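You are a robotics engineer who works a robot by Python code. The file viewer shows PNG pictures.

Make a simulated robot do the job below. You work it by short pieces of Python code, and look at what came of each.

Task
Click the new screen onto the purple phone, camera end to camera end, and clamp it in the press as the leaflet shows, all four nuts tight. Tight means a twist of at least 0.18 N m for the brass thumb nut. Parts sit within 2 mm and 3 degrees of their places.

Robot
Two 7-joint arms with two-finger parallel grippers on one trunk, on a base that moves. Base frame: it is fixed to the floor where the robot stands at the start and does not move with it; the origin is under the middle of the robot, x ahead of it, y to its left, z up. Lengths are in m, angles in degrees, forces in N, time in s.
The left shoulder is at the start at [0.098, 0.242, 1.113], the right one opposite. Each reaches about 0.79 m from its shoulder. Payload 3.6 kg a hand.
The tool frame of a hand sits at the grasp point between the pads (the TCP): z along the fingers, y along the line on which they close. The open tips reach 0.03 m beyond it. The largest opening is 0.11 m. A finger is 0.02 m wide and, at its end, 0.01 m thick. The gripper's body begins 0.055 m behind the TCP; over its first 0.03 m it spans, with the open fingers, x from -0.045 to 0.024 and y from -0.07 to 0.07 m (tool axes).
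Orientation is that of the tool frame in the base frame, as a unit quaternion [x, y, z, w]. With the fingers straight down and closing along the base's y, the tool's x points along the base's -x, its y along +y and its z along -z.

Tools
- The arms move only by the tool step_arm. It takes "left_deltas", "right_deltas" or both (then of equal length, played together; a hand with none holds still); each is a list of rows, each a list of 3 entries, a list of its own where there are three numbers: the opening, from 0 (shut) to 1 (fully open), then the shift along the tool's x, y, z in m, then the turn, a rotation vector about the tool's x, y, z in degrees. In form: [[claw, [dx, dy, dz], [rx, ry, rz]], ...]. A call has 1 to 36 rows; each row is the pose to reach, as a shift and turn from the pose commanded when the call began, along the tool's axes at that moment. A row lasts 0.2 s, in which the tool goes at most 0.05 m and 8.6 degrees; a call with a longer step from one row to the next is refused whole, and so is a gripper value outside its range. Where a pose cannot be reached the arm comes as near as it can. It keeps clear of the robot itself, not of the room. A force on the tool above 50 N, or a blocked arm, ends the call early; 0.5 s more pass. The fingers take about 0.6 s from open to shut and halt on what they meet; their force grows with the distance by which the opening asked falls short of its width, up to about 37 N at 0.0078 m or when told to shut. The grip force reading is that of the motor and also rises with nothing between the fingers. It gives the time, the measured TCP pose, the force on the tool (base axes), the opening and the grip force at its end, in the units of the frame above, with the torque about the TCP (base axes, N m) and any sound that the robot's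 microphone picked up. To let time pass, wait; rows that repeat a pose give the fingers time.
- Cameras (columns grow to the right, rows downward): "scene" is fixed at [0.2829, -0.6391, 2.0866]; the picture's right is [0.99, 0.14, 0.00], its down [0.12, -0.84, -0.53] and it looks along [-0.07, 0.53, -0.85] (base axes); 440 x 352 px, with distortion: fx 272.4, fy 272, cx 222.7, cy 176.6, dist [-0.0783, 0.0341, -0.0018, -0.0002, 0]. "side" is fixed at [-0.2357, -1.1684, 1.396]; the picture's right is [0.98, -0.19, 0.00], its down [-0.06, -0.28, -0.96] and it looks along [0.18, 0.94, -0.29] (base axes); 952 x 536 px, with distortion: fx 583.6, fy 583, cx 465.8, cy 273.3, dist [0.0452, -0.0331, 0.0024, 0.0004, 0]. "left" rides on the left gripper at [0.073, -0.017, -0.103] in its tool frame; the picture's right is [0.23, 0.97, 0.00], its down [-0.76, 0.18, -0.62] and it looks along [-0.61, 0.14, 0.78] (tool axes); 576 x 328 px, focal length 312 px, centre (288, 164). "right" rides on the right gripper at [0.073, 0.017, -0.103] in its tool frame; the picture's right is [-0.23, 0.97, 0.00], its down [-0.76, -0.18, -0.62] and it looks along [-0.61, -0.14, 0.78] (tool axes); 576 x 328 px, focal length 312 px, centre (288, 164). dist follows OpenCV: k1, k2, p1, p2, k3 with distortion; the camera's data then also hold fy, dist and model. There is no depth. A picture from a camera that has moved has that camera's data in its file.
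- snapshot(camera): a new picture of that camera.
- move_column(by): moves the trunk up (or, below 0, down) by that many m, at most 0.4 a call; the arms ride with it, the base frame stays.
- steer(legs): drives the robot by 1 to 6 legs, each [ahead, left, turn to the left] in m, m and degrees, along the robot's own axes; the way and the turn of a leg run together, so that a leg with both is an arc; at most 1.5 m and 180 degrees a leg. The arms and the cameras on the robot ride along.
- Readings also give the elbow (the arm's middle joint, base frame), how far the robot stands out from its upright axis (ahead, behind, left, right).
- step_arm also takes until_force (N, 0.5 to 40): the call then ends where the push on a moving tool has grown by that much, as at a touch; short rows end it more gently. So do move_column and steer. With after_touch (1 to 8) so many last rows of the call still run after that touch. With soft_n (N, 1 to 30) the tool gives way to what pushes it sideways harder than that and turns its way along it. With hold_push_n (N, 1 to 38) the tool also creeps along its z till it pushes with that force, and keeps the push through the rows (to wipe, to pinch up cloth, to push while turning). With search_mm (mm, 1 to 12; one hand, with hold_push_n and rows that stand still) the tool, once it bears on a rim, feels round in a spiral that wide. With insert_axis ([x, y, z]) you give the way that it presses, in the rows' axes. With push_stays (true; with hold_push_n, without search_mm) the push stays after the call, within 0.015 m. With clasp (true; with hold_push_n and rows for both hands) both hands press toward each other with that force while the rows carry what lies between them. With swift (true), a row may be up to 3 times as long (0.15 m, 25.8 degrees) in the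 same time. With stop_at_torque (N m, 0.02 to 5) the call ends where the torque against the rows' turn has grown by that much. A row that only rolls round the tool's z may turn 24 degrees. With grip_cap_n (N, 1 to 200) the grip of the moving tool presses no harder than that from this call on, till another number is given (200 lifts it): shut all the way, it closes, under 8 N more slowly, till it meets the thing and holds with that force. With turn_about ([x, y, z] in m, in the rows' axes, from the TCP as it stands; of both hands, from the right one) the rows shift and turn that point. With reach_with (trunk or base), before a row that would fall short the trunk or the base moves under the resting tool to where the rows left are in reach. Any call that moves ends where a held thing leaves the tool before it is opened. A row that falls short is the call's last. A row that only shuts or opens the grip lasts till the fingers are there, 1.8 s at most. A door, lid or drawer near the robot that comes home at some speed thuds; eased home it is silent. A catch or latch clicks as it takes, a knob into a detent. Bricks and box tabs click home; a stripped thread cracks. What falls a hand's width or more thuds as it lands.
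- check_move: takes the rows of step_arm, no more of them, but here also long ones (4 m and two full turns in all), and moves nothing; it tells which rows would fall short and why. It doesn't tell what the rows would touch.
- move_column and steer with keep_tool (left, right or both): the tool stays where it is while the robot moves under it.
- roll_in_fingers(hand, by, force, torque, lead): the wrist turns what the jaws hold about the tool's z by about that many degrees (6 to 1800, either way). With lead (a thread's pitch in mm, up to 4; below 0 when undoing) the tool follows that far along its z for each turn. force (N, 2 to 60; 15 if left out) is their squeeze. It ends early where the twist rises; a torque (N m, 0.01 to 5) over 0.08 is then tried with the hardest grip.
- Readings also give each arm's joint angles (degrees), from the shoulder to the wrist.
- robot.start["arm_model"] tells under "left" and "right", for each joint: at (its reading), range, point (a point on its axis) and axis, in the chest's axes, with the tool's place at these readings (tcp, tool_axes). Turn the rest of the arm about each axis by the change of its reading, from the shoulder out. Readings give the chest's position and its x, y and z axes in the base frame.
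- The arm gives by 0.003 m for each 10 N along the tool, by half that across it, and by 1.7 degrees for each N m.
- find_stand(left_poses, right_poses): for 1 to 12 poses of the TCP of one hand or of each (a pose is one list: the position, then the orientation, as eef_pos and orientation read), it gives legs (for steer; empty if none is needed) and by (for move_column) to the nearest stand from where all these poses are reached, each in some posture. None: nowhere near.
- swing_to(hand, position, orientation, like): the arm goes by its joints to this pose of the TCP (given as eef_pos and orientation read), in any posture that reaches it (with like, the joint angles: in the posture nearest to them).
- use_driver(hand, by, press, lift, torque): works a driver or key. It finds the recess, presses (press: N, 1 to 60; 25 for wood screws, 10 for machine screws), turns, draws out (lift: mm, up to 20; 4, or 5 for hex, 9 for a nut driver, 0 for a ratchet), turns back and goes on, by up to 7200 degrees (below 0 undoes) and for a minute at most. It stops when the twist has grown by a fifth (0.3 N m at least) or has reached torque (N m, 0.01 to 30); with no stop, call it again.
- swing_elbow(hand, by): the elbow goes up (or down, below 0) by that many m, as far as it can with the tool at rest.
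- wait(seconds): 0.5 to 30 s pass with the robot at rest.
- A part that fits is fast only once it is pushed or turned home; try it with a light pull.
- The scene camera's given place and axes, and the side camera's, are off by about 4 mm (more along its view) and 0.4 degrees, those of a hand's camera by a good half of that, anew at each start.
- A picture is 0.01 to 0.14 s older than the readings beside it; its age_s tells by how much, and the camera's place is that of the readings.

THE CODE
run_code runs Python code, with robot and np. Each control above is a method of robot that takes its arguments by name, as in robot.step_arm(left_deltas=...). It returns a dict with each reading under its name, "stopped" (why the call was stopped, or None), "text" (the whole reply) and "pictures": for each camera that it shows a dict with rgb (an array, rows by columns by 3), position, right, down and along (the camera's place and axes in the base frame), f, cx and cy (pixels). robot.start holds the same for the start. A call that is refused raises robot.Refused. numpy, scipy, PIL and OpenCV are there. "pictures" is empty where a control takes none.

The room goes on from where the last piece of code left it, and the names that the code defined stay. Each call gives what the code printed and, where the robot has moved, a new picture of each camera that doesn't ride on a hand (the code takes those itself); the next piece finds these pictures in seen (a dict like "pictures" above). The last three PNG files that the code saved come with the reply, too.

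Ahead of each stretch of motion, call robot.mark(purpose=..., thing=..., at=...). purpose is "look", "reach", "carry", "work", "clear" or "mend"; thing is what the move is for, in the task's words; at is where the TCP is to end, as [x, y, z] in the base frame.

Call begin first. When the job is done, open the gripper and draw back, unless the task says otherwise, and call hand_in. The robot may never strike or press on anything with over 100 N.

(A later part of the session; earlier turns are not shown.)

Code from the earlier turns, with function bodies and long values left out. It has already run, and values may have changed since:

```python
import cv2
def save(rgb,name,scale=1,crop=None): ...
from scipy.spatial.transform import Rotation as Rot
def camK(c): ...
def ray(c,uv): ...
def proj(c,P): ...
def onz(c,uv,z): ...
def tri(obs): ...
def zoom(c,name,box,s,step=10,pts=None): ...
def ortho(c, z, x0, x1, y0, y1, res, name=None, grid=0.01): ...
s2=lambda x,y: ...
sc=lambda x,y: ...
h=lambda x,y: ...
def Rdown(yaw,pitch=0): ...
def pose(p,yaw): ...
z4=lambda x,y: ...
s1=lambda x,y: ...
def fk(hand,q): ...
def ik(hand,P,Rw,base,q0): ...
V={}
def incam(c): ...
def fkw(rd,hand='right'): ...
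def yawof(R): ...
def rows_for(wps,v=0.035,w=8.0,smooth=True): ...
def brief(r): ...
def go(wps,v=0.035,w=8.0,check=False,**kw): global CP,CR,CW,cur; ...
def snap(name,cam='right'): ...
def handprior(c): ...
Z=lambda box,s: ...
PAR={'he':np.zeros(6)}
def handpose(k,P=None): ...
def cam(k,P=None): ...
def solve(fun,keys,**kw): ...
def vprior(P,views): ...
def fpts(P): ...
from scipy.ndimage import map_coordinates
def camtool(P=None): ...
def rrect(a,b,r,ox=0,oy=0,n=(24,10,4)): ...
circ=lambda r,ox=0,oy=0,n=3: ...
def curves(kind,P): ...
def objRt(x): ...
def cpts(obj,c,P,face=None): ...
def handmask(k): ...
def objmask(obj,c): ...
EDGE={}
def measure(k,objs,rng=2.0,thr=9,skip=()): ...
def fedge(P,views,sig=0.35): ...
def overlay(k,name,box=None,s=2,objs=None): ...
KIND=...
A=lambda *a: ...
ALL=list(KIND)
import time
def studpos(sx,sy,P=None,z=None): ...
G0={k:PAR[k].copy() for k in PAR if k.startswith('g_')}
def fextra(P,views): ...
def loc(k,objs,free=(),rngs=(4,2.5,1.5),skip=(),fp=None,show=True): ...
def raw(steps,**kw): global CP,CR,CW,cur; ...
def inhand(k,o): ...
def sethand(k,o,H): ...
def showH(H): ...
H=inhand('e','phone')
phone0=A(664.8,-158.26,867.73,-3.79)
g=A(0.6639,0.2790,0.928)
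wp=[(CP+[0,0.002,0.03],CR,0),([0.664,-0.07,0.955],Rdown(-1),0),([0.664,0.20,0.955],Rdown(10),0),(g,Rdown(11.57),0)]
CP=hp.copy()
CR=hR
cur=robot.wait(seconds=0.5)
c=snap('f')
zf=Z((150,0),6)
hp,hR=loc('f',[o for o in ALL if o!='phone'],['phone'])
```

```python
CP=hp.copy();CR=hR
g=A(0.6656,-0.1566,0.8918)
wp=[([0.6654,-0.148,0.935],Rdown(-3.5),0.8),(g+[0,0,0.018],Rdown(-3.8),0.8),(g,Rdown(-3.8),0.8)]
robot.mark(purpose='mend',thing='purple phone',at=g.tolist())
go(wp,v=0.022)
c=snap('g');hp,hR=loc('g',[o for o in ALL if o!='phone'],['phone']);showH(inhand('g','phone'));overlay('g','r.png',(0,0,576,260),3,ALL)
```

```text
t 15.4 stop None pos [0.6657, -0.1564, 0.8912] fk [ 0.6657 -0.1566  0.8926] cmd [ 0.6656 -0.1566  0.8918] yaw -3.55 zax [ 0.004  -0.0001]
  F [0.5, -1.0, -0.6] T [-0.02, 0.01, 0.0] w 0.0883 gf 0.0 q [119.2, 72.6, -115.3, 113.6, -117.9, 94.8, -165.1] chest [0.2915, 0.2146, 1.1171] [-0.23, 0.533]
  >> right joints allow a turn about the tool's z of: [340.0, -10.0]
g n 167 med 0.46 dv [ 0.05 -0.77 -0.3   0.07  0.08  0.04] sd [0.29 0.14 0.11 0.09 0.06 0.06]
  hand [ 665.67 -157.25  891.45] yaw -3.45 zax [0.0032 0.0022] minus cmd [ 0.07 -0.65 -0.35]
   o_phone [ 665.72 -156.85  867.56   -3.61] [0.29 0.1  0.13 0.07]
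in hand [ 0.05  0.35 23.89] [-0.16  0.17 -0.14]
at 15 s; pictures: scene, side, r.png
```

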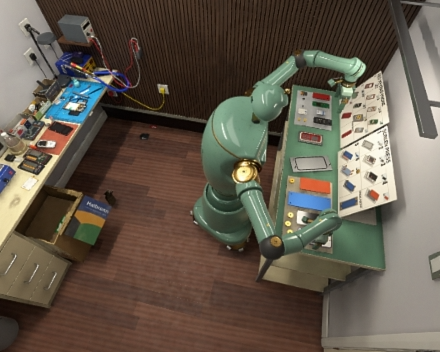

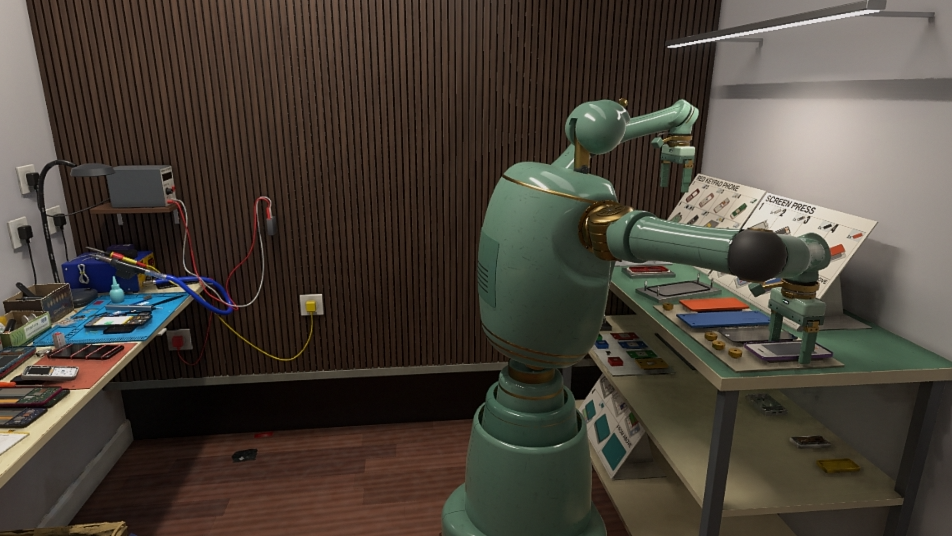

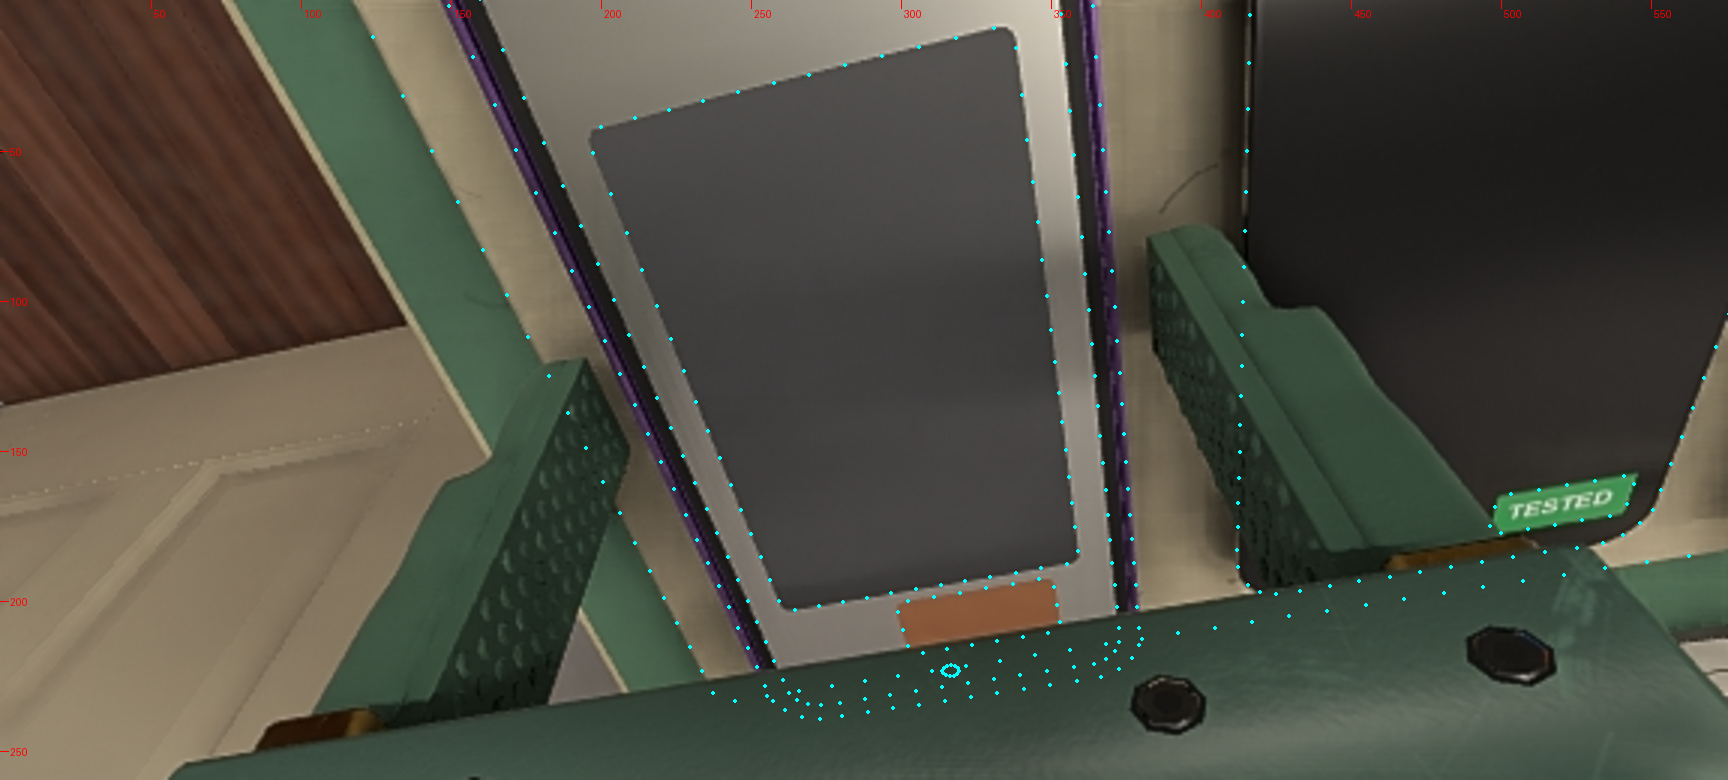

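```python
robot.mark(purpose='mend',thing='purple phone',at=(CP+[0,0,0.015]).tolist())
p=CP.copy()
raw([(p,CR,0.0),(p+[0,0,0.002],CR,0),(p+[0,0,0.007],CR,0),(p+[0,0,0.015],CR,0)],grip_cap_n=30)
H=inhand('g','phone')
c=snap('h');sethand('h','phone',H);hp,hR=loc('h',[o for o in ALL if o!='phone'],['phone']);showH(inhand('h','phone'));overlay('h','r.png',(0,0,576,260),3,ALL)
c=snap('S1','side');zoom(c,'z.png',(720,300,860,380),9)
```

```text
t 17.1 stop None pos [0.6633, -0.157, 0.9067] fk [ 0.6635 -0.1572  0.9073] cmd [ 0.6656 -0.1566  0.9068] yaw -3.90 zax [0.0041 0.0019]
  F [0.2, -0.9, -1.3] T [0.01, 0.02, -0.03] w 0.0745 gf 29.6 q [121.1, 73.2, -114.6, 114.2, -117.9, 97.9, -166.1] chest [0.2916, 0.2146, 1.117] [-0.23, 0.533]
  >> right joints allow a turn about the tool's z of: [340.0, -10.0]
h n 181 med 0.40 dv [ 0.19 -0.83 -0.76  0.14 -0.03  0.06] sd [0.2  0.13 0.09 0.08 0.06 0.05]
  hand [ 663.63 -157.62  906.22] yaw -3.83 zax [0.0032 0.0039] minus cmd [-1.97 -1.02 -0.58]
   o_phone [ 664.47 -157.85  881.72   -3.55   -0.22   -0.2 ] [0.2  0.1  0.14 0.06 0.11 0.25]
in hand [-0.79 -0.27 24.5 ] [ 0.28 -0.05 -0.44]
at 17 s; pictures: scene, side, r.png, z.png
```

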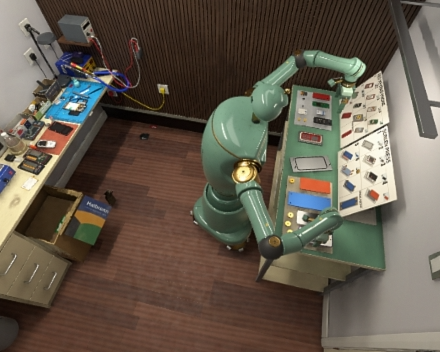

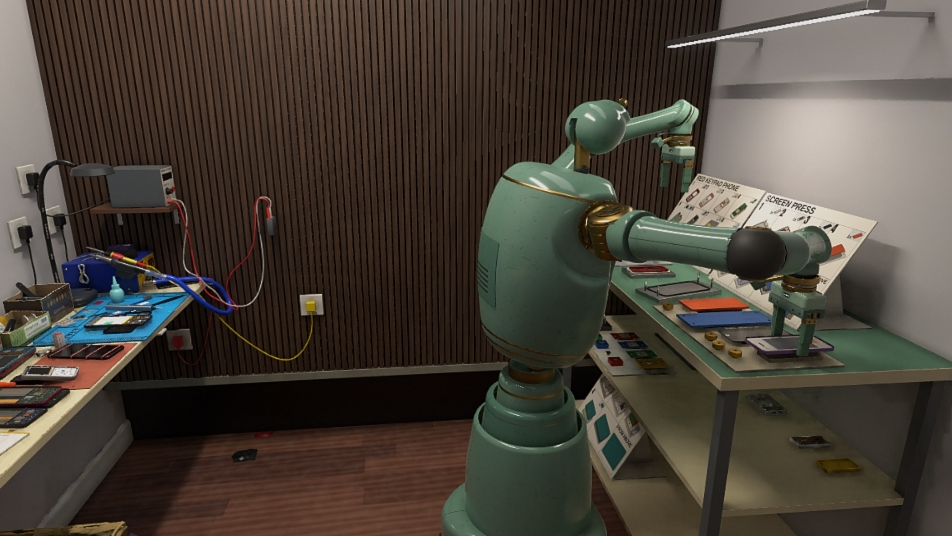

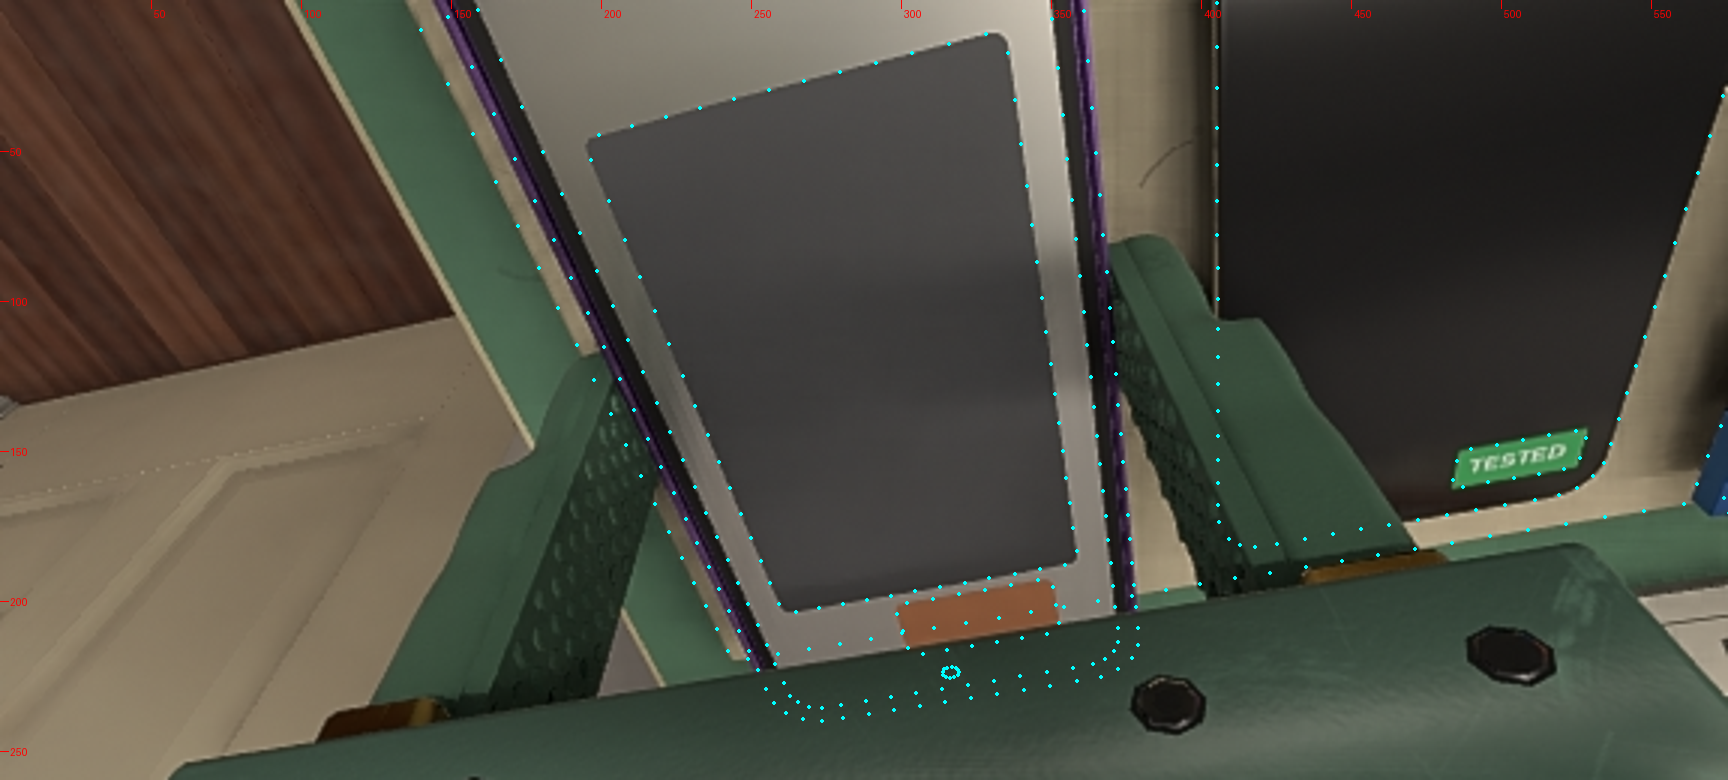

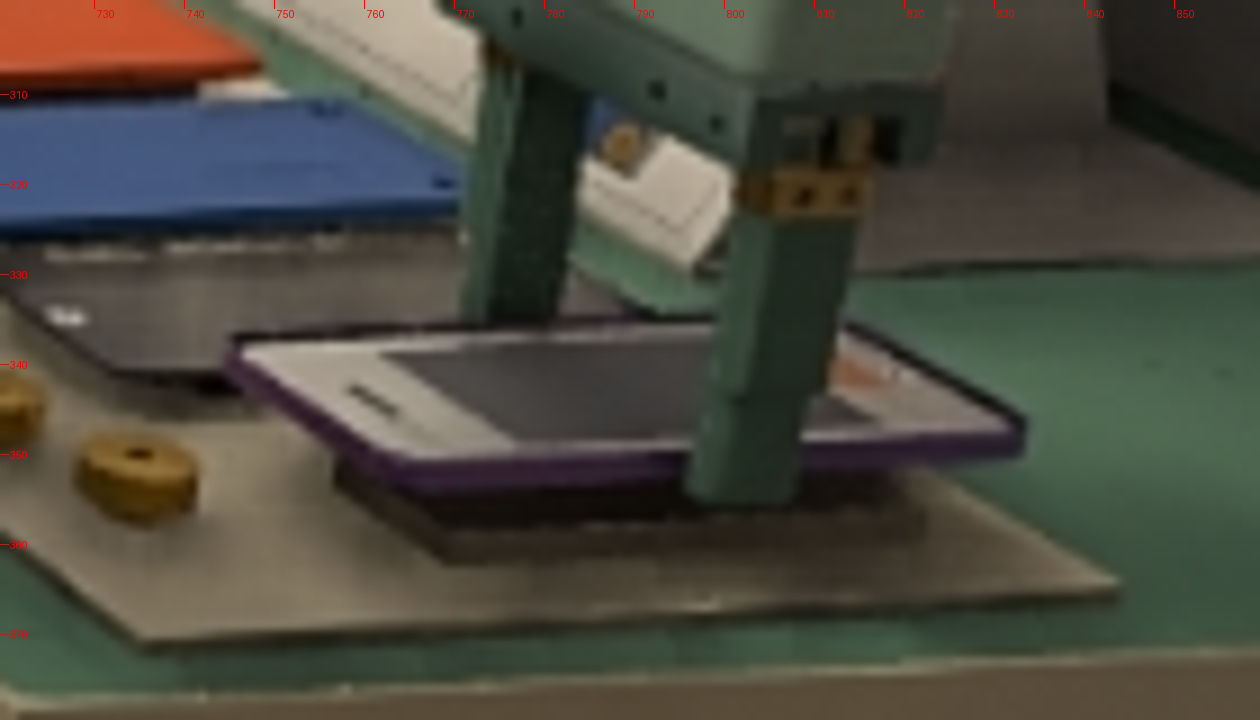

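```python
H=inhand('h','phone')
g=A(0.6632,0.2780,0.926)
wp=[([0.6655,-0.135,0.930],Rdown(-3),0),([0.665,-0.05,0.942],Rdown(0),0),([0.664,0.21,0.942],Rdown(10.5),0),(g,Rdown(11.4),0)]
robot.mark(purpose='carry',thing='purple phone',at=[0.663,0.278,0.895])
go(wp,v=0.028)
c=snap('i');sethand('i','phone',H);hp,hR=loc('i',[o for o in ALL if o!='phone'],['phone']);showH(inhand('i','phone'));overlay('i','r.png',(0,0,576,260),3,ALL)
c=snap('S1','side');zoom(c,'z.png',(620,250,740,320),10)
```

```text
t 21.2 stop None pos [0.6625, 0.2781, 0.9252] fk [0.6619 0.2775 0.9263] cmd [0.6632 0.278  0.926 ] yaw 11.37 zax [ 0.0066 -0.0054]
  F [0.0, 0.0, -1.7] T [-0.01, -0.02, -0.04] w 0.0745 gf 29.1 q [112.5, 1.4, -100.3, 90.6, -109.5, 96.1, -132.8] chest [0.2918, 0.2148, 1.1168] [-0.23, 0.533]
  >> right joints allow a turn about the tool's z of: [330.0, -40.0]
i n 201 med 0.56 dv [ 0.17  1.37 -0.73 -0.23 -0.03 -0.09] sd [0.28 0.15 0.25 0.11 0.07 0.06]
  hand [662.3  279.05 924.8 ] yaw 11.25 zax [ 0.0064 -0.0081] minus cmd [-0.9   1.05 -1.2 ]
   o_phone [663.17 278.76 900.65  11.46   0.01  -1.04] [0.27 0.12 0.27 0.07 0.12 0.24]
in hand [-0.69 -0.23 24.15] [ 0.21  0.27 -0.51]
at 21 s; pictures: scene, side, r.png, z.png
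```

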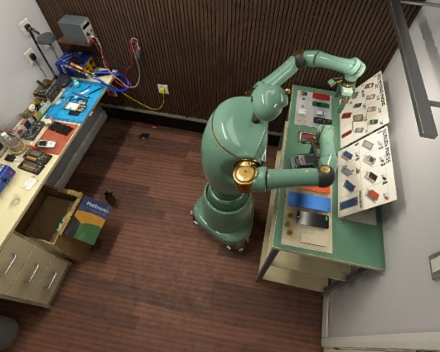

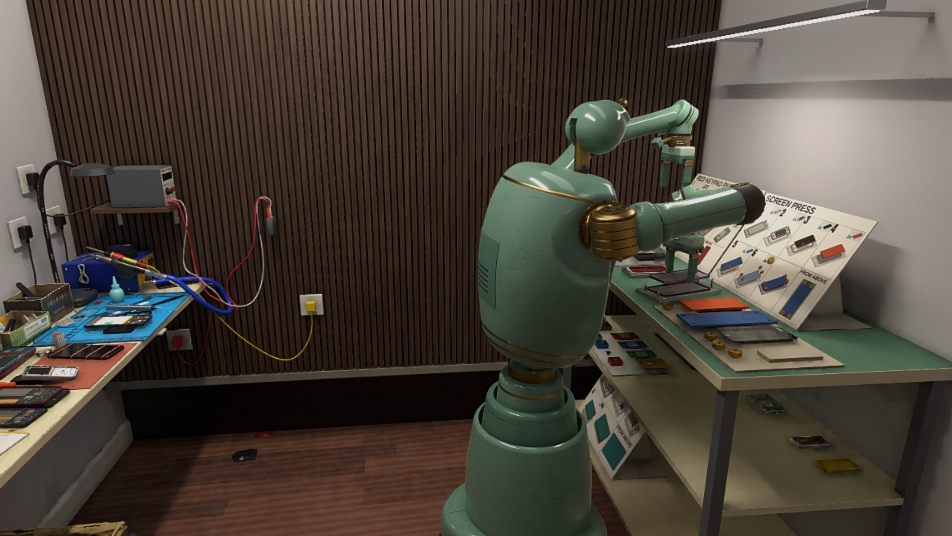

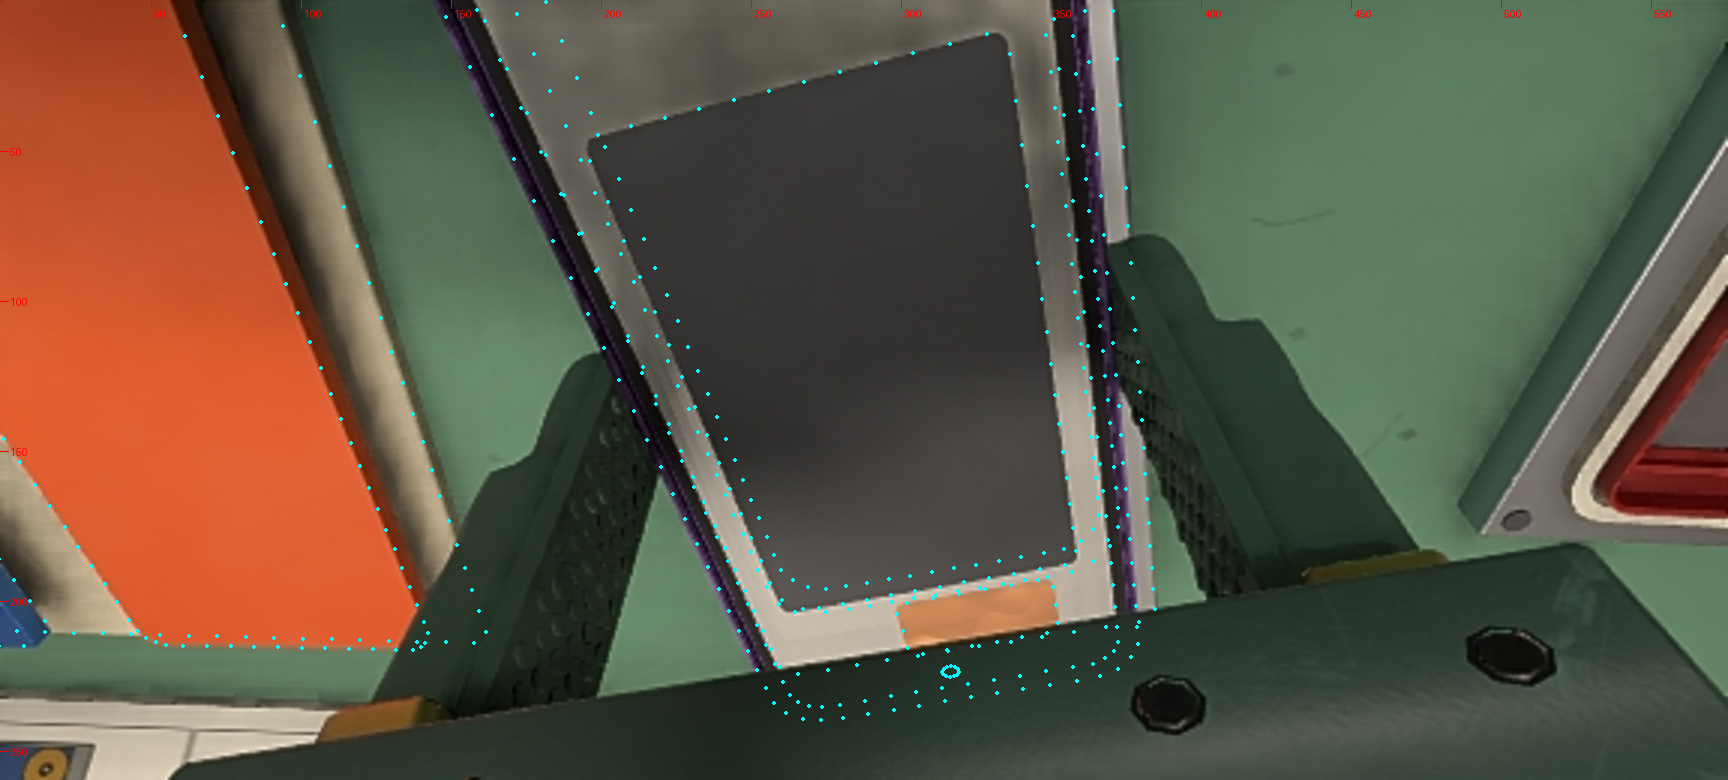

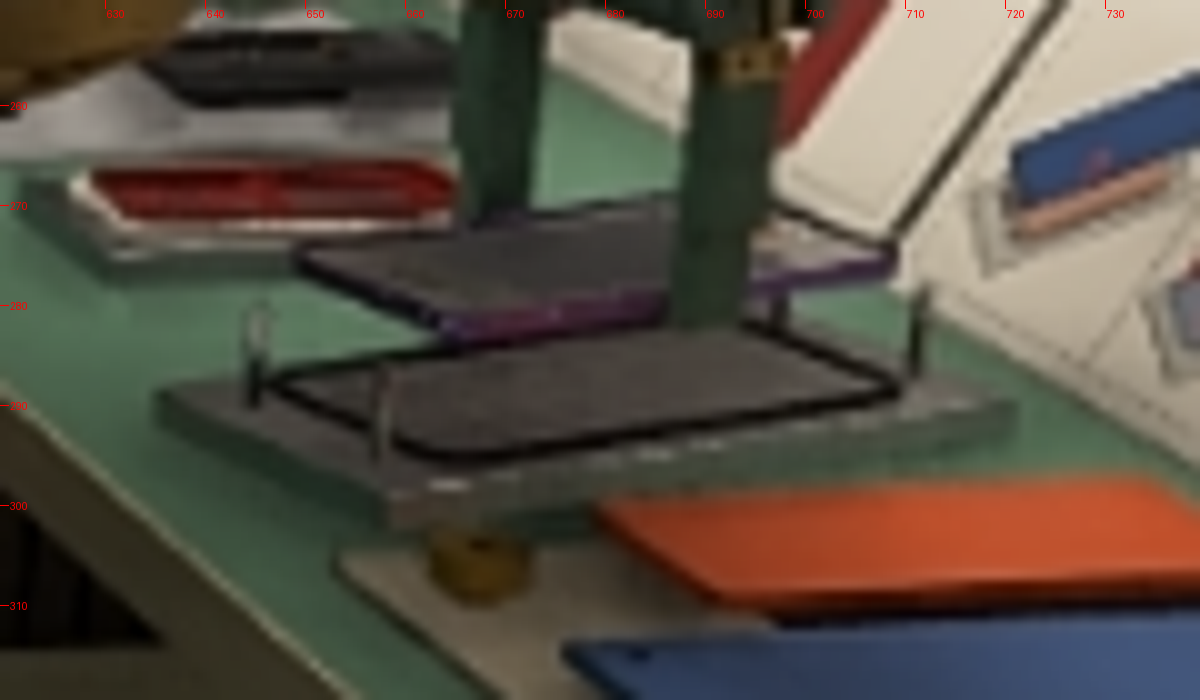

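```python
def patch(c,X,half=0.008,res=0.00025):
    t=np.arange(-half,half+1e-9,res);U,W=np.meshgrid(t,t,indexing='ij')
    uv=proj(c,np.c_[X[0]+U.ravel(),X[1]+W.ravel(),np.full(U.size,X[2])])
    g=np.asarray(c['rgb'],float).mean(2)
    return map_coordinates(g,[uv[:,1],uv[:,0]],order=3,mode='nearest').reshape(U.shape).astype(np.float32),uv
def hp_(p): return cv2.GaussianBlur(p,(0,0),2.5)-cv2.GaussianBlur(p,(0,0),12)
LM={};LOBS={}
def addlm(n,k,uv,z,half=0.005):
    X=onz(cam(k),uv,z);LM[n]=(k,np.array(uv),half);PAR['q_'+n]=X*1000;LOBS.setdefault(k,{})[n]=np.array(uv)
def findlm(k,srch=0.003,objs=(),show=True):
    c=cam(k);m=handmask(k)
    for o in objs: m|=objmask(o,c)
    o=LOBS.setdefault(k,{});rep=[]
    for n,(k0,uv0,half) in LM.items():
        if k0==k: continue
        o.pop(n,None)
        X=onz(cam(k0),uv0,PAR['q_'+n][2]/1000)
        a,_=patch(cam(k0),X,half+srch);b,uv=patch(c,X,half+srch);_,uv=patch(c,X,half)
        if uv.min()<1 or uv[:,0].max()>574 or uv[:,1].max()>326 or m[np.round(uv[:,1]).astype(int),np.round(uv[:,0]).astype(int)].any(): continue
        e=int(round(srch/0.00025));R=cv2.matchTemplate(hp_(b),hp_(a)[e:-e,e:-e],cv2.TM_CCOEFF_NORMED)
        i,j=np.unravel_index(R.argmax(),R.shape)
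        if R.max()<0.7 or i in(0,R.shape[0]-1) or j in(0,R.shape[1]-1): continue
        di=.5*(R[i-1,j]-R[i+1,j])/(R[i-1,j]-2*R[i,j]+R[i+1,j]);dj=.5*(R[i,j-1]-R[i,j+1])/(R[i,j-1]-2*R[i,j]+R[i,j+1])
        d=A(i+di-e,j+dj-e,0)*0.00025;o[n]=proj(c,X+d);rep.append((n,round(float(R.max()),2),np.round(d[:2]*1000,2).tolist()))
    if show: print(k,rep)
def flm(P,views,sig=0.15):
    out=[np.zeros(0)]
    for k in views:
        o=LOBS.get(k)
        if o: out.append(((proj(cam(k,P),np.array([P['q_'+n] for n in o])/1000)-np.array(list(o.values())))/sig).ravel())
    return np.concatenate(out)
for n,uv,hf in[('t1',(798,135),.005),('t2',(772,148),.005),('t3',(788,182),.005),('t4',(786,233),.006),('t5',(800,274),.005),('t6',(849,313),.005),('t7',(471,322),.005)]:
    addlm(n,'b',h(*uv),0.851,hf)
for k in('i','l0','a'): findlm(k)
KIND.update(phone_i='phone',phone_f='phone',phone0='phone')
PAR['o_phone_i']=PAR['o_phone'].copy();PAR['o_phone0']=phone0.copy();PAR['o_phone_f']=A(665.65,-156.85,867.55,-3.81)
REST=[o for o in ALL if o!='phone']
VO={k:REST+['phone0'] for k in('r0','a','b','c','l0','d')};VO['f']=REST+['phone_f'];VO['i']=REST+['phone_i']
PAR['g_pad'][3]=0;G0['g_pad'][3]=0;G0['g_phone']=PAR['g_phone'].copy()
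_measure=measure
def measure(k,objs,rng=2.0,thr=9,skip=()):
    _measure(k,objs,rng,thr,skip)
    for o in list(EDGE[k]):
        if KIND[o]=='pad':   # a facing top edge counts only where the side face is resolved
            idx,q,n,face=EDGE[k][o];c=cam(k);X=cpts(o,c,PAR,face)[0][idx]
            wd=np.abs(((proj(c,X-[0,0,0.005])-proj(c,X))*n).sum(1));keep=~face[idx]|(wd>3.5)
            EDGE[k][o]=(idx[keep],q[keep],n[keep],face)
PAR['z_table']=A(851)
def BA(rngs=(2,1.5),show=True):
    views=list(VO);objs=sorted({o for v in VO.values() for o in v})
    keys=['he','z_table']+['v_'+k for k in views]+['o_'+o for o in objs]+list(G0)+['q_'+n for n in LM]
    O0={o:PAR['o_'+o].copy() for o in objs}
    for rng in rngs:
        for k in views: measure(k,VO[k],rng)
        s,sd=solve(lambda P:np.concatenate([fedge(P,views),fextra(P,views),flm(P,views),[(P['q_'+n][2]-P['z_table'][0])/0.05 for n in LM if n[0]=='t']]+[(P['o_'+o]-O0[o])/5 for o in objs]),keys,loss='soft_l1',max_nfev=8)
        print(rng,s.cost,len(s.fun),np.median(np.abs(s.fun)))
    if show:
        for k in keys:
            if k[0]!='q': print(k,np.round(PAR[k],2))
t0=time.time();BA((2,));print(time.time()-t0)
```

```text
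i [('t3', 0.98, [0.8, -0.42]), ('t4', 0.84, [0.32, -0.39])]
l0 [('t1', 0.98, [0.13, 0.42]), ('t2', 0.98, [0.06, 0.32]), ('t3', 0.97, [0.18, 0.37]), ('t4', 0.78, [0.39, 1.92]), ('t5', 0.97, [0.33, 0.55]), ('t6', 0.92, [0.63, 0.69]), ('t7', 0.94, [0.48, -0.49])]
a [('t5', 0.99, [1.3, -1.09]), ('t6', 0.96, [1.35, -0.98]), ('t7', 0.9, [1.43, -1.71])]
2 792.8644704589369 3086 0.27872048684386314
he [ 0.38  0.39  2.16  0.12 -0.11  0.28]
z_table [851.]
v_r0 [ 1.13  0.04  0.03  0.   -0.01  0.03]
v_a [-0.    0.18  0.25 -0.01 -0.01 -0.06]
v_b [-0.24  0.1  -0.24 -0.11 -0.01  0.01]
v_c [-0.34 -0.45  0.07  0.19  0.   -0.01]
v_l0 [-0.25  1.23 -3.52  0.41  0.17  0.18]
v_d [ 0.03 -0.96 -0.03  0.17  0.05 -0.01]
v_f [ 0.45 -0.52  0.07  0.01  0.01 -0.01]
v_i [ 0.15  1.36 -0.7  -0.24 -0.   -0.08]
o_mat [644.15 -16.89 852.32  -3.72]
o_n1 [ 549.72 -144.84  867.92]
o_n2 [ 540.38 -101.89  866.06]
o_n3 [553.67 -53.67 864.75]
o_n4 [557.99 146.71 867.6 ]
o_pad [680.33 133.58 868.03  -3.06]
o_phone0 [ 664.8  -158.26  867.72   -3.78]
o_phone_f [ 665.65 -156.86  867.57   -3.8 ]
o_phone_i [663.17 278.76 900.65  11.46   0.02  -1.05]
o_plate [647.19  33.18 867.86  -3.78]
o_press [663.9  277.55 860.63  11.57]
o_screen [661.11 -63.23 864.65 176.28]
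g_phone [  1.98  45.93  28.01  76.69  33.73   6.77  80.25  37.51  10.22   0.75  -4.99 -62.     1.86   9.86  57.97   7.98   7.45  14.94  71.98   1.67  -0.01]
g_screen [ 78.45  35.56   8.37  -2.17  71.48   4.29 -66.88 -19.27   4.64  11.32]
g_pad [78.93 35.95  6.26 -0.02]
g_plate [107.86  38.8   -5.59   3.42]
g_stud [95.07 26.11 28.39]
g_press [110.65  49.14  81.55  38.42  11.33   3.5    4.4 ]
g_mat [119.65 194.97  -0.92]
g_nut [ 3.05 12.99 -9.62]
g_tip [9.47 0.06]
10.582666397094727
at 21 s; pictures: none, as the robot has not moved
```

```python
import types
def solve(fun,keys,loss=None,max_nfev=8):
    sz=[len(PAR[k]) for k in keys];ix=np.r_[0,np.cumsum(sz)]
    def un(x):
        P=dict(PAR)
        for i,k in enumerate(keys): P[k]=x[ix[i]:ix[i+1]]
        return P
    x=np.concatenate([PAR[k] for k in keys]).astype(float)
    for it in range(2 if len(x)>40 else 4):
        r=fun(un(x));J=np.empty((len(r),len(x)))
        for j in range(len(x)):
            y=x.copy();y[j]+=1e-3;J[:,j]=(fun(un(y))-r)/1e-3
        d=np.zeros(len(x))
        for k in range(25):
            e=r+J@d;w=1/np.sqrt(1+(e/1.5)**2) if k<10 else 1/(1+(e/2)**2)
            Hh=J.T@(J*w[:,None])+1e-4*np.eye(len(x));d=-np.linalg.solve(Hh,J.T@(w*r))
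        x=x+d
        if np.abs(d).max()<0.01: break
    PAR.update(un(x));r=fun(un(x));sd=np.sqrt(np.diag(np.linalg.inv(Hh)))
    return types.SimpleNamespace(fun=r,cost=np.sum(np.sqrt(1+r*r)-1)),{k:sd[ix[i]:ix[i+1]] for i,k in enumerate(keys)}
LOBS['l0'].pop('t4')
t0=time.time();BA((2,),False)
for k in('i','l0','a'): findlm(k)
LOBS['l0'].pop('t4',None)
BA((1.5,));print(time.time()-t0)
hp,hR=handpose('i');print(hp,hp-CP);showH(inhand('i','phone_i'))
```

```text
2 662.9166338396576 3086 0.25983819660945706
i [('t3', 0.99, [0.04, 0.03]), ('t4', 0.84, [0.01, 0.19])]
l0 [('t1', 0.98, [0.04, -0.0]), ('t2', 0.98, [-0.05, -0.03]), ('t3', 0.97, [-0.01, -0.04]), ('t4', 0.79, [0.06, 1.61]), ('t5', 0.97, [-0.12, 0.07]), ('t6', 0.93, [0.04, 0.06]), ('t7', 0.94, [-0.08, -0.14])]
a [('t5', 0.99, [0.04, -0.02]), ('t6', 0.97, [-0.02, 0.01]), ('t7', 0.93, [0.14, 0.03])]
1.5 502.1949128664536 3095 0.26300364701366963
he [ 0.39  0.22  2.18  0.06 -0.14  0.28]
z_table [847.12]
v_r0 [ 1.37  0.26 -0.2  -0.02 -0.02  0.04]
v_a [-0.26 -0.04  0.09 -0.05 -0.03 -0.05]
v_b [-0.2  -0.06  0.08 -0.17  0.06  0.01]
v_c [-0.29  0.02 -0.12  0.12  0.01 -0.01]
v_l0 [ 0.2   1.16 -3.14  0.41  0.24  0.17]
v_d [-0.04 -0.46 -0.09  0.1  -0.03  0.03]
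v_f [ 0.21 -0.36  0.05 -0.   -0.03  0.01]
v_i [-0.04  0.64  0.31 -0.02  0.01 -0.04]
o_mat [643.96 -16.62 852.79  -3.73]
o_n1 [ 549.71 -144.41  868.37]
o_n2 [ 540.47 -101.53  866.38]
o_n3 [553.8  -53.39 865.01]
o_n4 [557.89 146.66 868.19]
o_pad [679.76 133.42 868.34  -3.1 ]
o_phone0 [ 664.38 -157.76  868.14   -3.77]
o_phone_f [ 665.15 -156.29  868.16   -3.78]
o_phone_i [662.63 278.08 901.98  11.5    0.04  -0.55]
o_plate [647.02  33.15 868.16  -3.71]
o_press [663.83 277.39 860.82  11.57]
o_screen [660.91 -62.96 864.96 176.28]
g_phone [  2.2   45.86  27.94  76.39  33.57   6.58  79.8   37.36  10.24   1.51  -5.06 -61.64   1.89   9.83  58.04   7.98   7.45  14.97  71.95   1.69   0.1 ]
g_screen [ 78.39  35.55   8.51  -1.87  71.37   4.31 -66.83 -19.12   4.66  11.34]
g_pad [79.33 35.88  6.84 -0.3 ]
g_plate [107.78  38.81  -5.51   3.46]
g_stud [94.96 26.07 28.48]
g_press [110.59  49.14  81.5   38.42  11.32   3.5    4.42]
g_mat [119.45 194.59  -0.71]
g_nut [ 3.05 12.98 -9.57]
g_tip [9.42 0.05]
16.34009838104248
[0.6621 0.2783 0.9258] [-0.0011  0.0003 -0.0002]
in hand [-0.37 -0.22 23.85] [ 0.21  0.32 -0.24]
at 21 s; pictures: none, as the robot has not moved
```

```python
def loc(k,objs,free=(),rngs=(4,2.5,1.5),skip=(),fp=None,show=True):
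    c=V[k];handprior(c);PAR.setdefault('v_'+k,np.zeros(6))
    ks=['v_'+k]+['o_'+o for o in free];P0={q:PAR[q].copy() for q in ks[1:]}
    for rng in rngs:
        measure(k,list(objs)+list(free),rng,skip=skip);findlm(k,objs=free,show=show and rng==rngs[-1])
        s,sd=solve(lambda P:np.concatenate([fedge(P,[k]),flm(P,[k]),P['v_'+k]/A(.6,.6,.6,.07,.07,.07)]+[(P[q]-P0[q])/(fp if fp is not None else 3) for q in P0]),ks)
    hp,hR=handpose(k)
    if show:
        print(k,'n',len(s.fun),'med %.2f'%np.median(np.abs(s.fun)),'dv',np.round(PAR['v_'+k],2),'sd',np.round(sd['v_'+k],2))
        print('  hand',np.round(hp*1000,2),'yaw %.2f'%yawof(Rot.from_matrix(hR)),'zax',hR[:2,2],'minus cmd',np.round((hp-c['cp'])*1000,2))
        for q in ks[1:]: print('  ',q,np.round(PAR[q],2),np.round(sd[q],2))
    return hp,Rot.from_matrix(hR)
def rel(o,ref='press'):
    R,t=objRt(PAR['o_'+ref]);R2,t2=objRt(PAR['o_'+o]);d=R.T@(t2-t);e=Rot.from_matrix(R.T@R2).as_euler('ZYX',degrees=True)
    print(o,'in',ref,np.round(d,2),np.round(e,2));return d,e
H=inhand('i','phone_i')
ax=A(np.cos(np.radians(11.57)),np.sin(np.radians(11.57)),0);ay=A(-ax[1],ax[0],0)
g=CP+A(1.1,-0.6,0)*1e-3;g[2]=0.8975
Rg=Rot.from_rotvec(ax*0.35+A(0,0,0.05),degrees=True)*CR
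robot.mark(purpose='carry',thing='purple phone',at=[0.664,0.2774,0.895])
go([(g,Rg,0)],v=0.012)
c=snap('j');sethand('j','phone',H);hp,hR=loc('j',REST,['phone']);showH(inhand('j','phone'));rel('phone');overlay('j','r.png',(0,0,576,260),3,ALL)
c=snap('S1','side');zoom(c,'z.png',(620,250,740,320),10)
```

```text
t 22.3 stop None pos [0.6643, 0.2777, 0.8979] fk [0.6642 0.2771 0.8986] cmd [0.6643 0.2774 0.8975] yaw 11.48 zax [0.002  0.0002]
  F [0.5, -1.3, 1.0] T [0.05, 0.02, 0.01] w 0.0745 gf 30.1 q [109.5, 1.3, -102.1, 90.1, -111.1, 93.3, -131.7] chest [0.2917, 0.2151, 1.1168] [-0.23, 0.533]
  >> right joints allow a turn about the tool's z of: [330.0, -40.0]
j [('t3', 0.97, [-0.01, -0.08])]
j n 210 med 0.34 dv [ 0.26 -0.23  0.82  0.15  0.02 -0.09] sd [0.08 0.06 0.07 0.04 0.05 0.03]
  hand [664.02 277.31 898.9 ] yaw 11.35 zax [0.0033 0.0037] minus cmd [-0.28 -0.09  1.4 ]
   o_phone [664.5  277.27 875.04  11.55   0.02  -0.27] [0.08 0.05 0.11 0.04 0.09 0.21]
in hand [-0.37 -0.2  23.86] [ 0.2   0.24 -0.44]
phone in press [ 0.63 -0.25 14.22] [-0.02  0.02 -0.27]
at 22 s; pictures: scene, side, r.png, z.png
```

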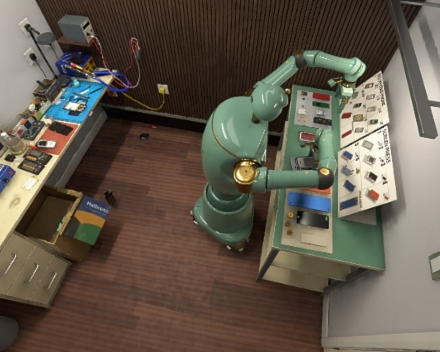

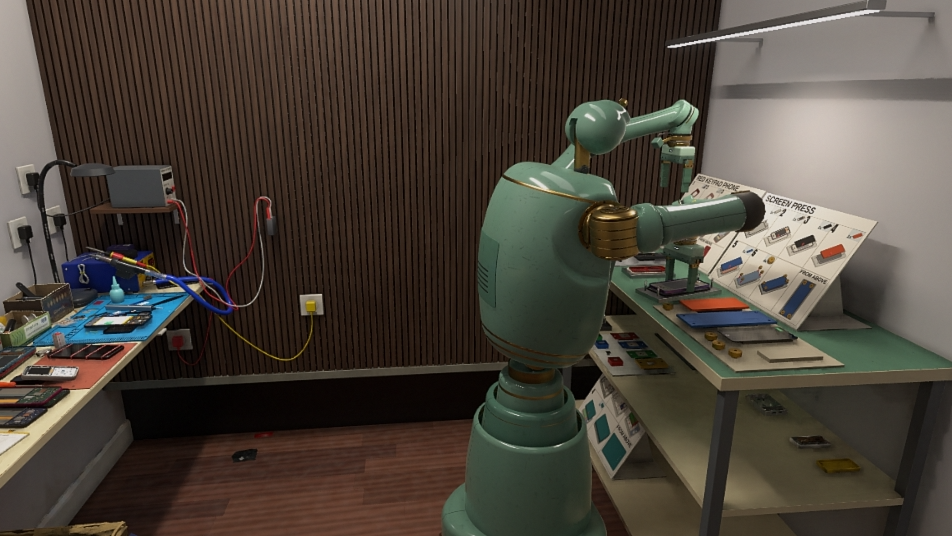

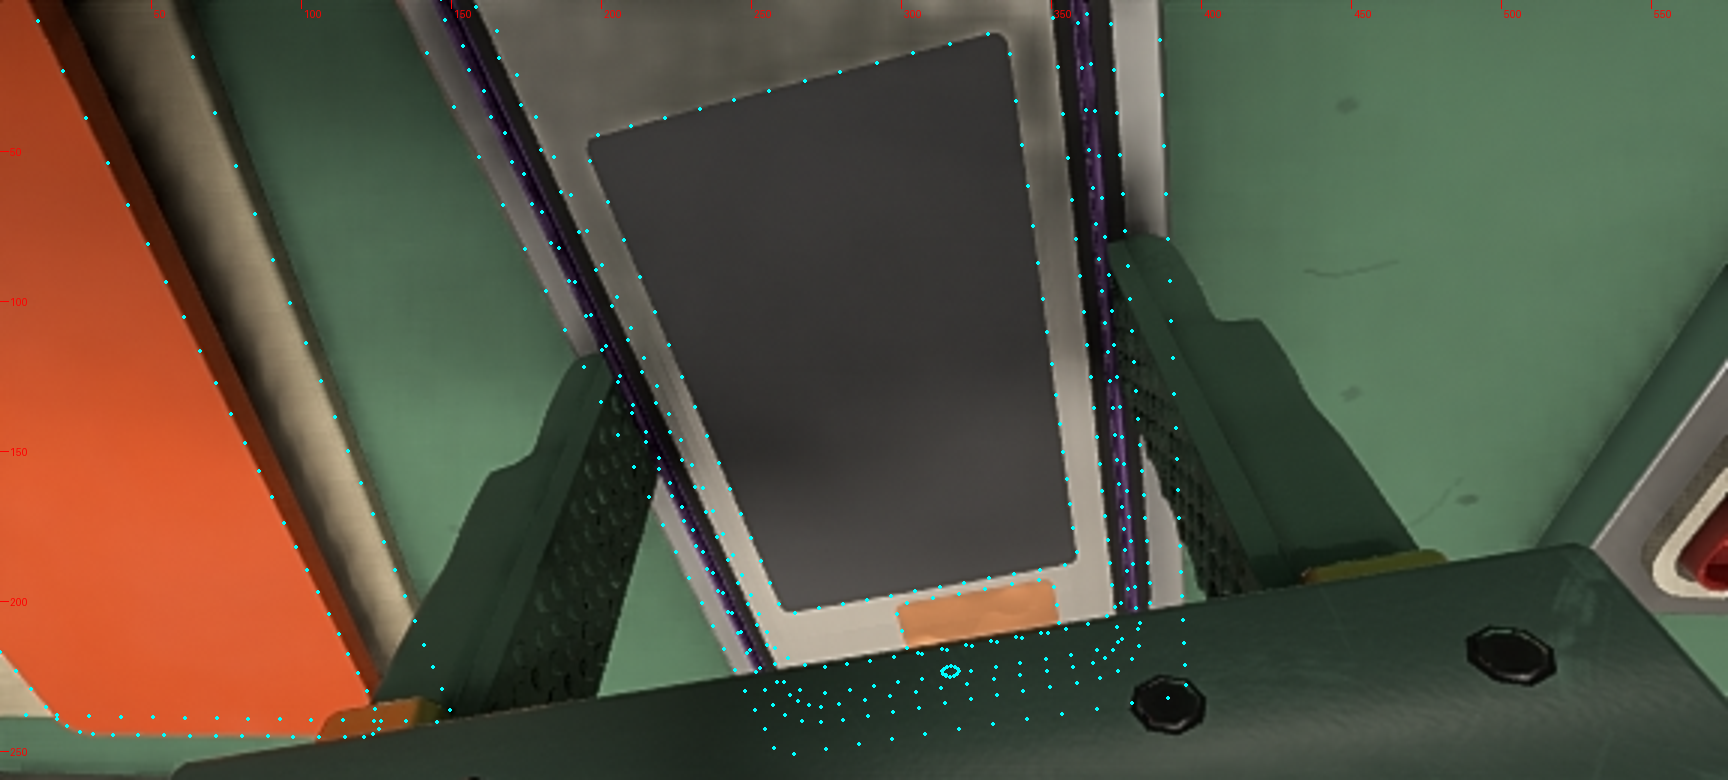

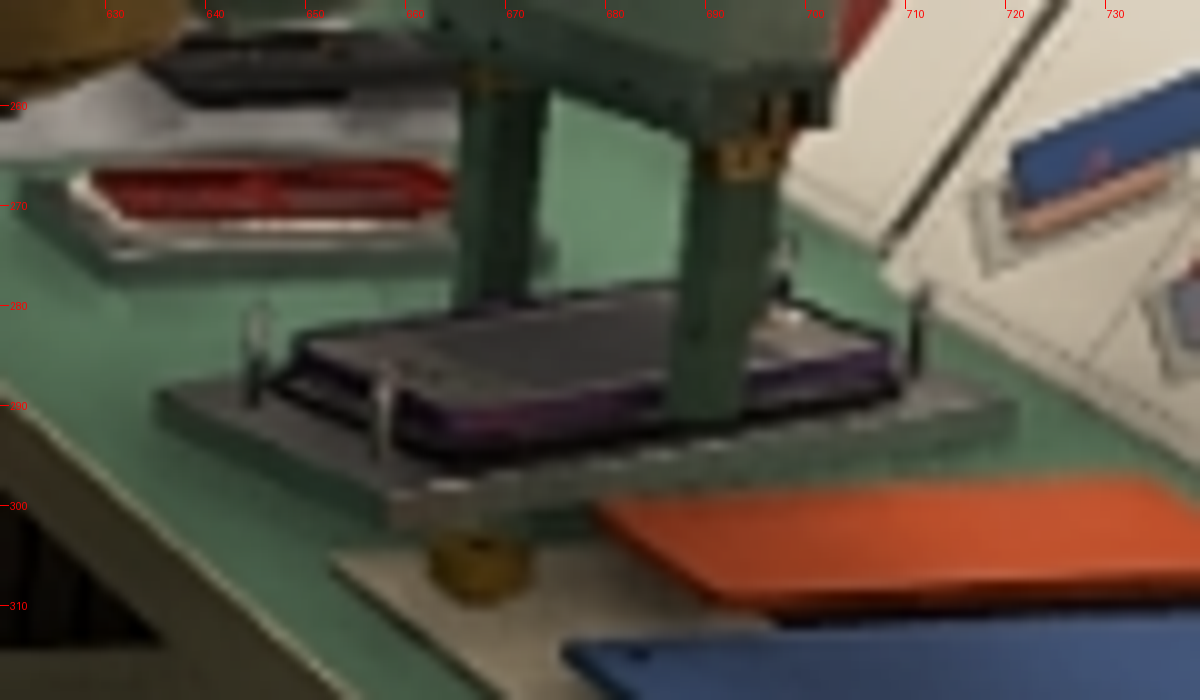

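```python
H=inhand('j','phone')
p=CP-ax*0.0005+ay*0.0002
robot.mark(purpose='carry',thing='purple phone',at=[0.6636,0.2774,0.894])
raw([(p-[0,0,0.001*i],CR,0) for i in range(1,11)],until_force=3)
c=snap('k');sethand('k','phone',H);hp,hR=loc('k',REST,['phone']);showH(inhand('k','phone'));rel('phone');overlay('k','r.png',(0,0,576,260),3,ALL)
c=snap('S1','side');zoom(c,'z.png',(620,250,740,320),10)
```

```text
STOPPED: commanded pose needs resync
t 23.2 stop stopped in row 2 (right hand): the force on the tool changed by as much as was asked; the commanded pose now lies on the row's line, as far along as the tool got pos [0.664, 0.2776, 0.898] fk [0.6638 0.277  0.8989] cmd [0.6638 0.2775 0.8875] yaw 11.48 zax [0.0056 0.0046]
  F [-0.1, 0.5, -0.8] T [-0.02, 0.01, -0.01] w 0.0745 gf 29.6 q [109.5, 1.4, -102.0, 90.3, -111.1, 93.2, -131.5] chest [0.2918, 0.2149, 1.1167] [-0.23, 0.534]
  >> right joints allow a turn about the tool's z of: [330.0, -40.0]
  >> stopped in row 2 (right hand): the force on the tool changed by as much as was asked; the commanded pose now lies on the row's line, as far along as the tool got
k [('t3', 0.98, [0.01, -0.01])]
k n 212 med 0.29 dv [-0.2  -0.26 -0.06 -0.04  0.01  0.  ] sd [0.08 0.05 0.06 0.04 0.05 0.03]
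  hand [663.6  277.25 898.38] yaw 11.34 zax [0.0044 0.0038] minus cmd [-0.17 -0.24 10.88]
   o_phone [664.11 277.23 874.49  11.52  -0.09  -0.3 ] [0.08 0.05 0.1  0.04 0.09 0.21]
in hand [-0.38 -0.19 23.89] [ 0.18  0.2  -0.46]
phone in press [ 0.24 -0.22 13.67] [-0.05 -0.09 -0.3 ]
at 23 s; pictures: scene, side, r.png, z.png
```

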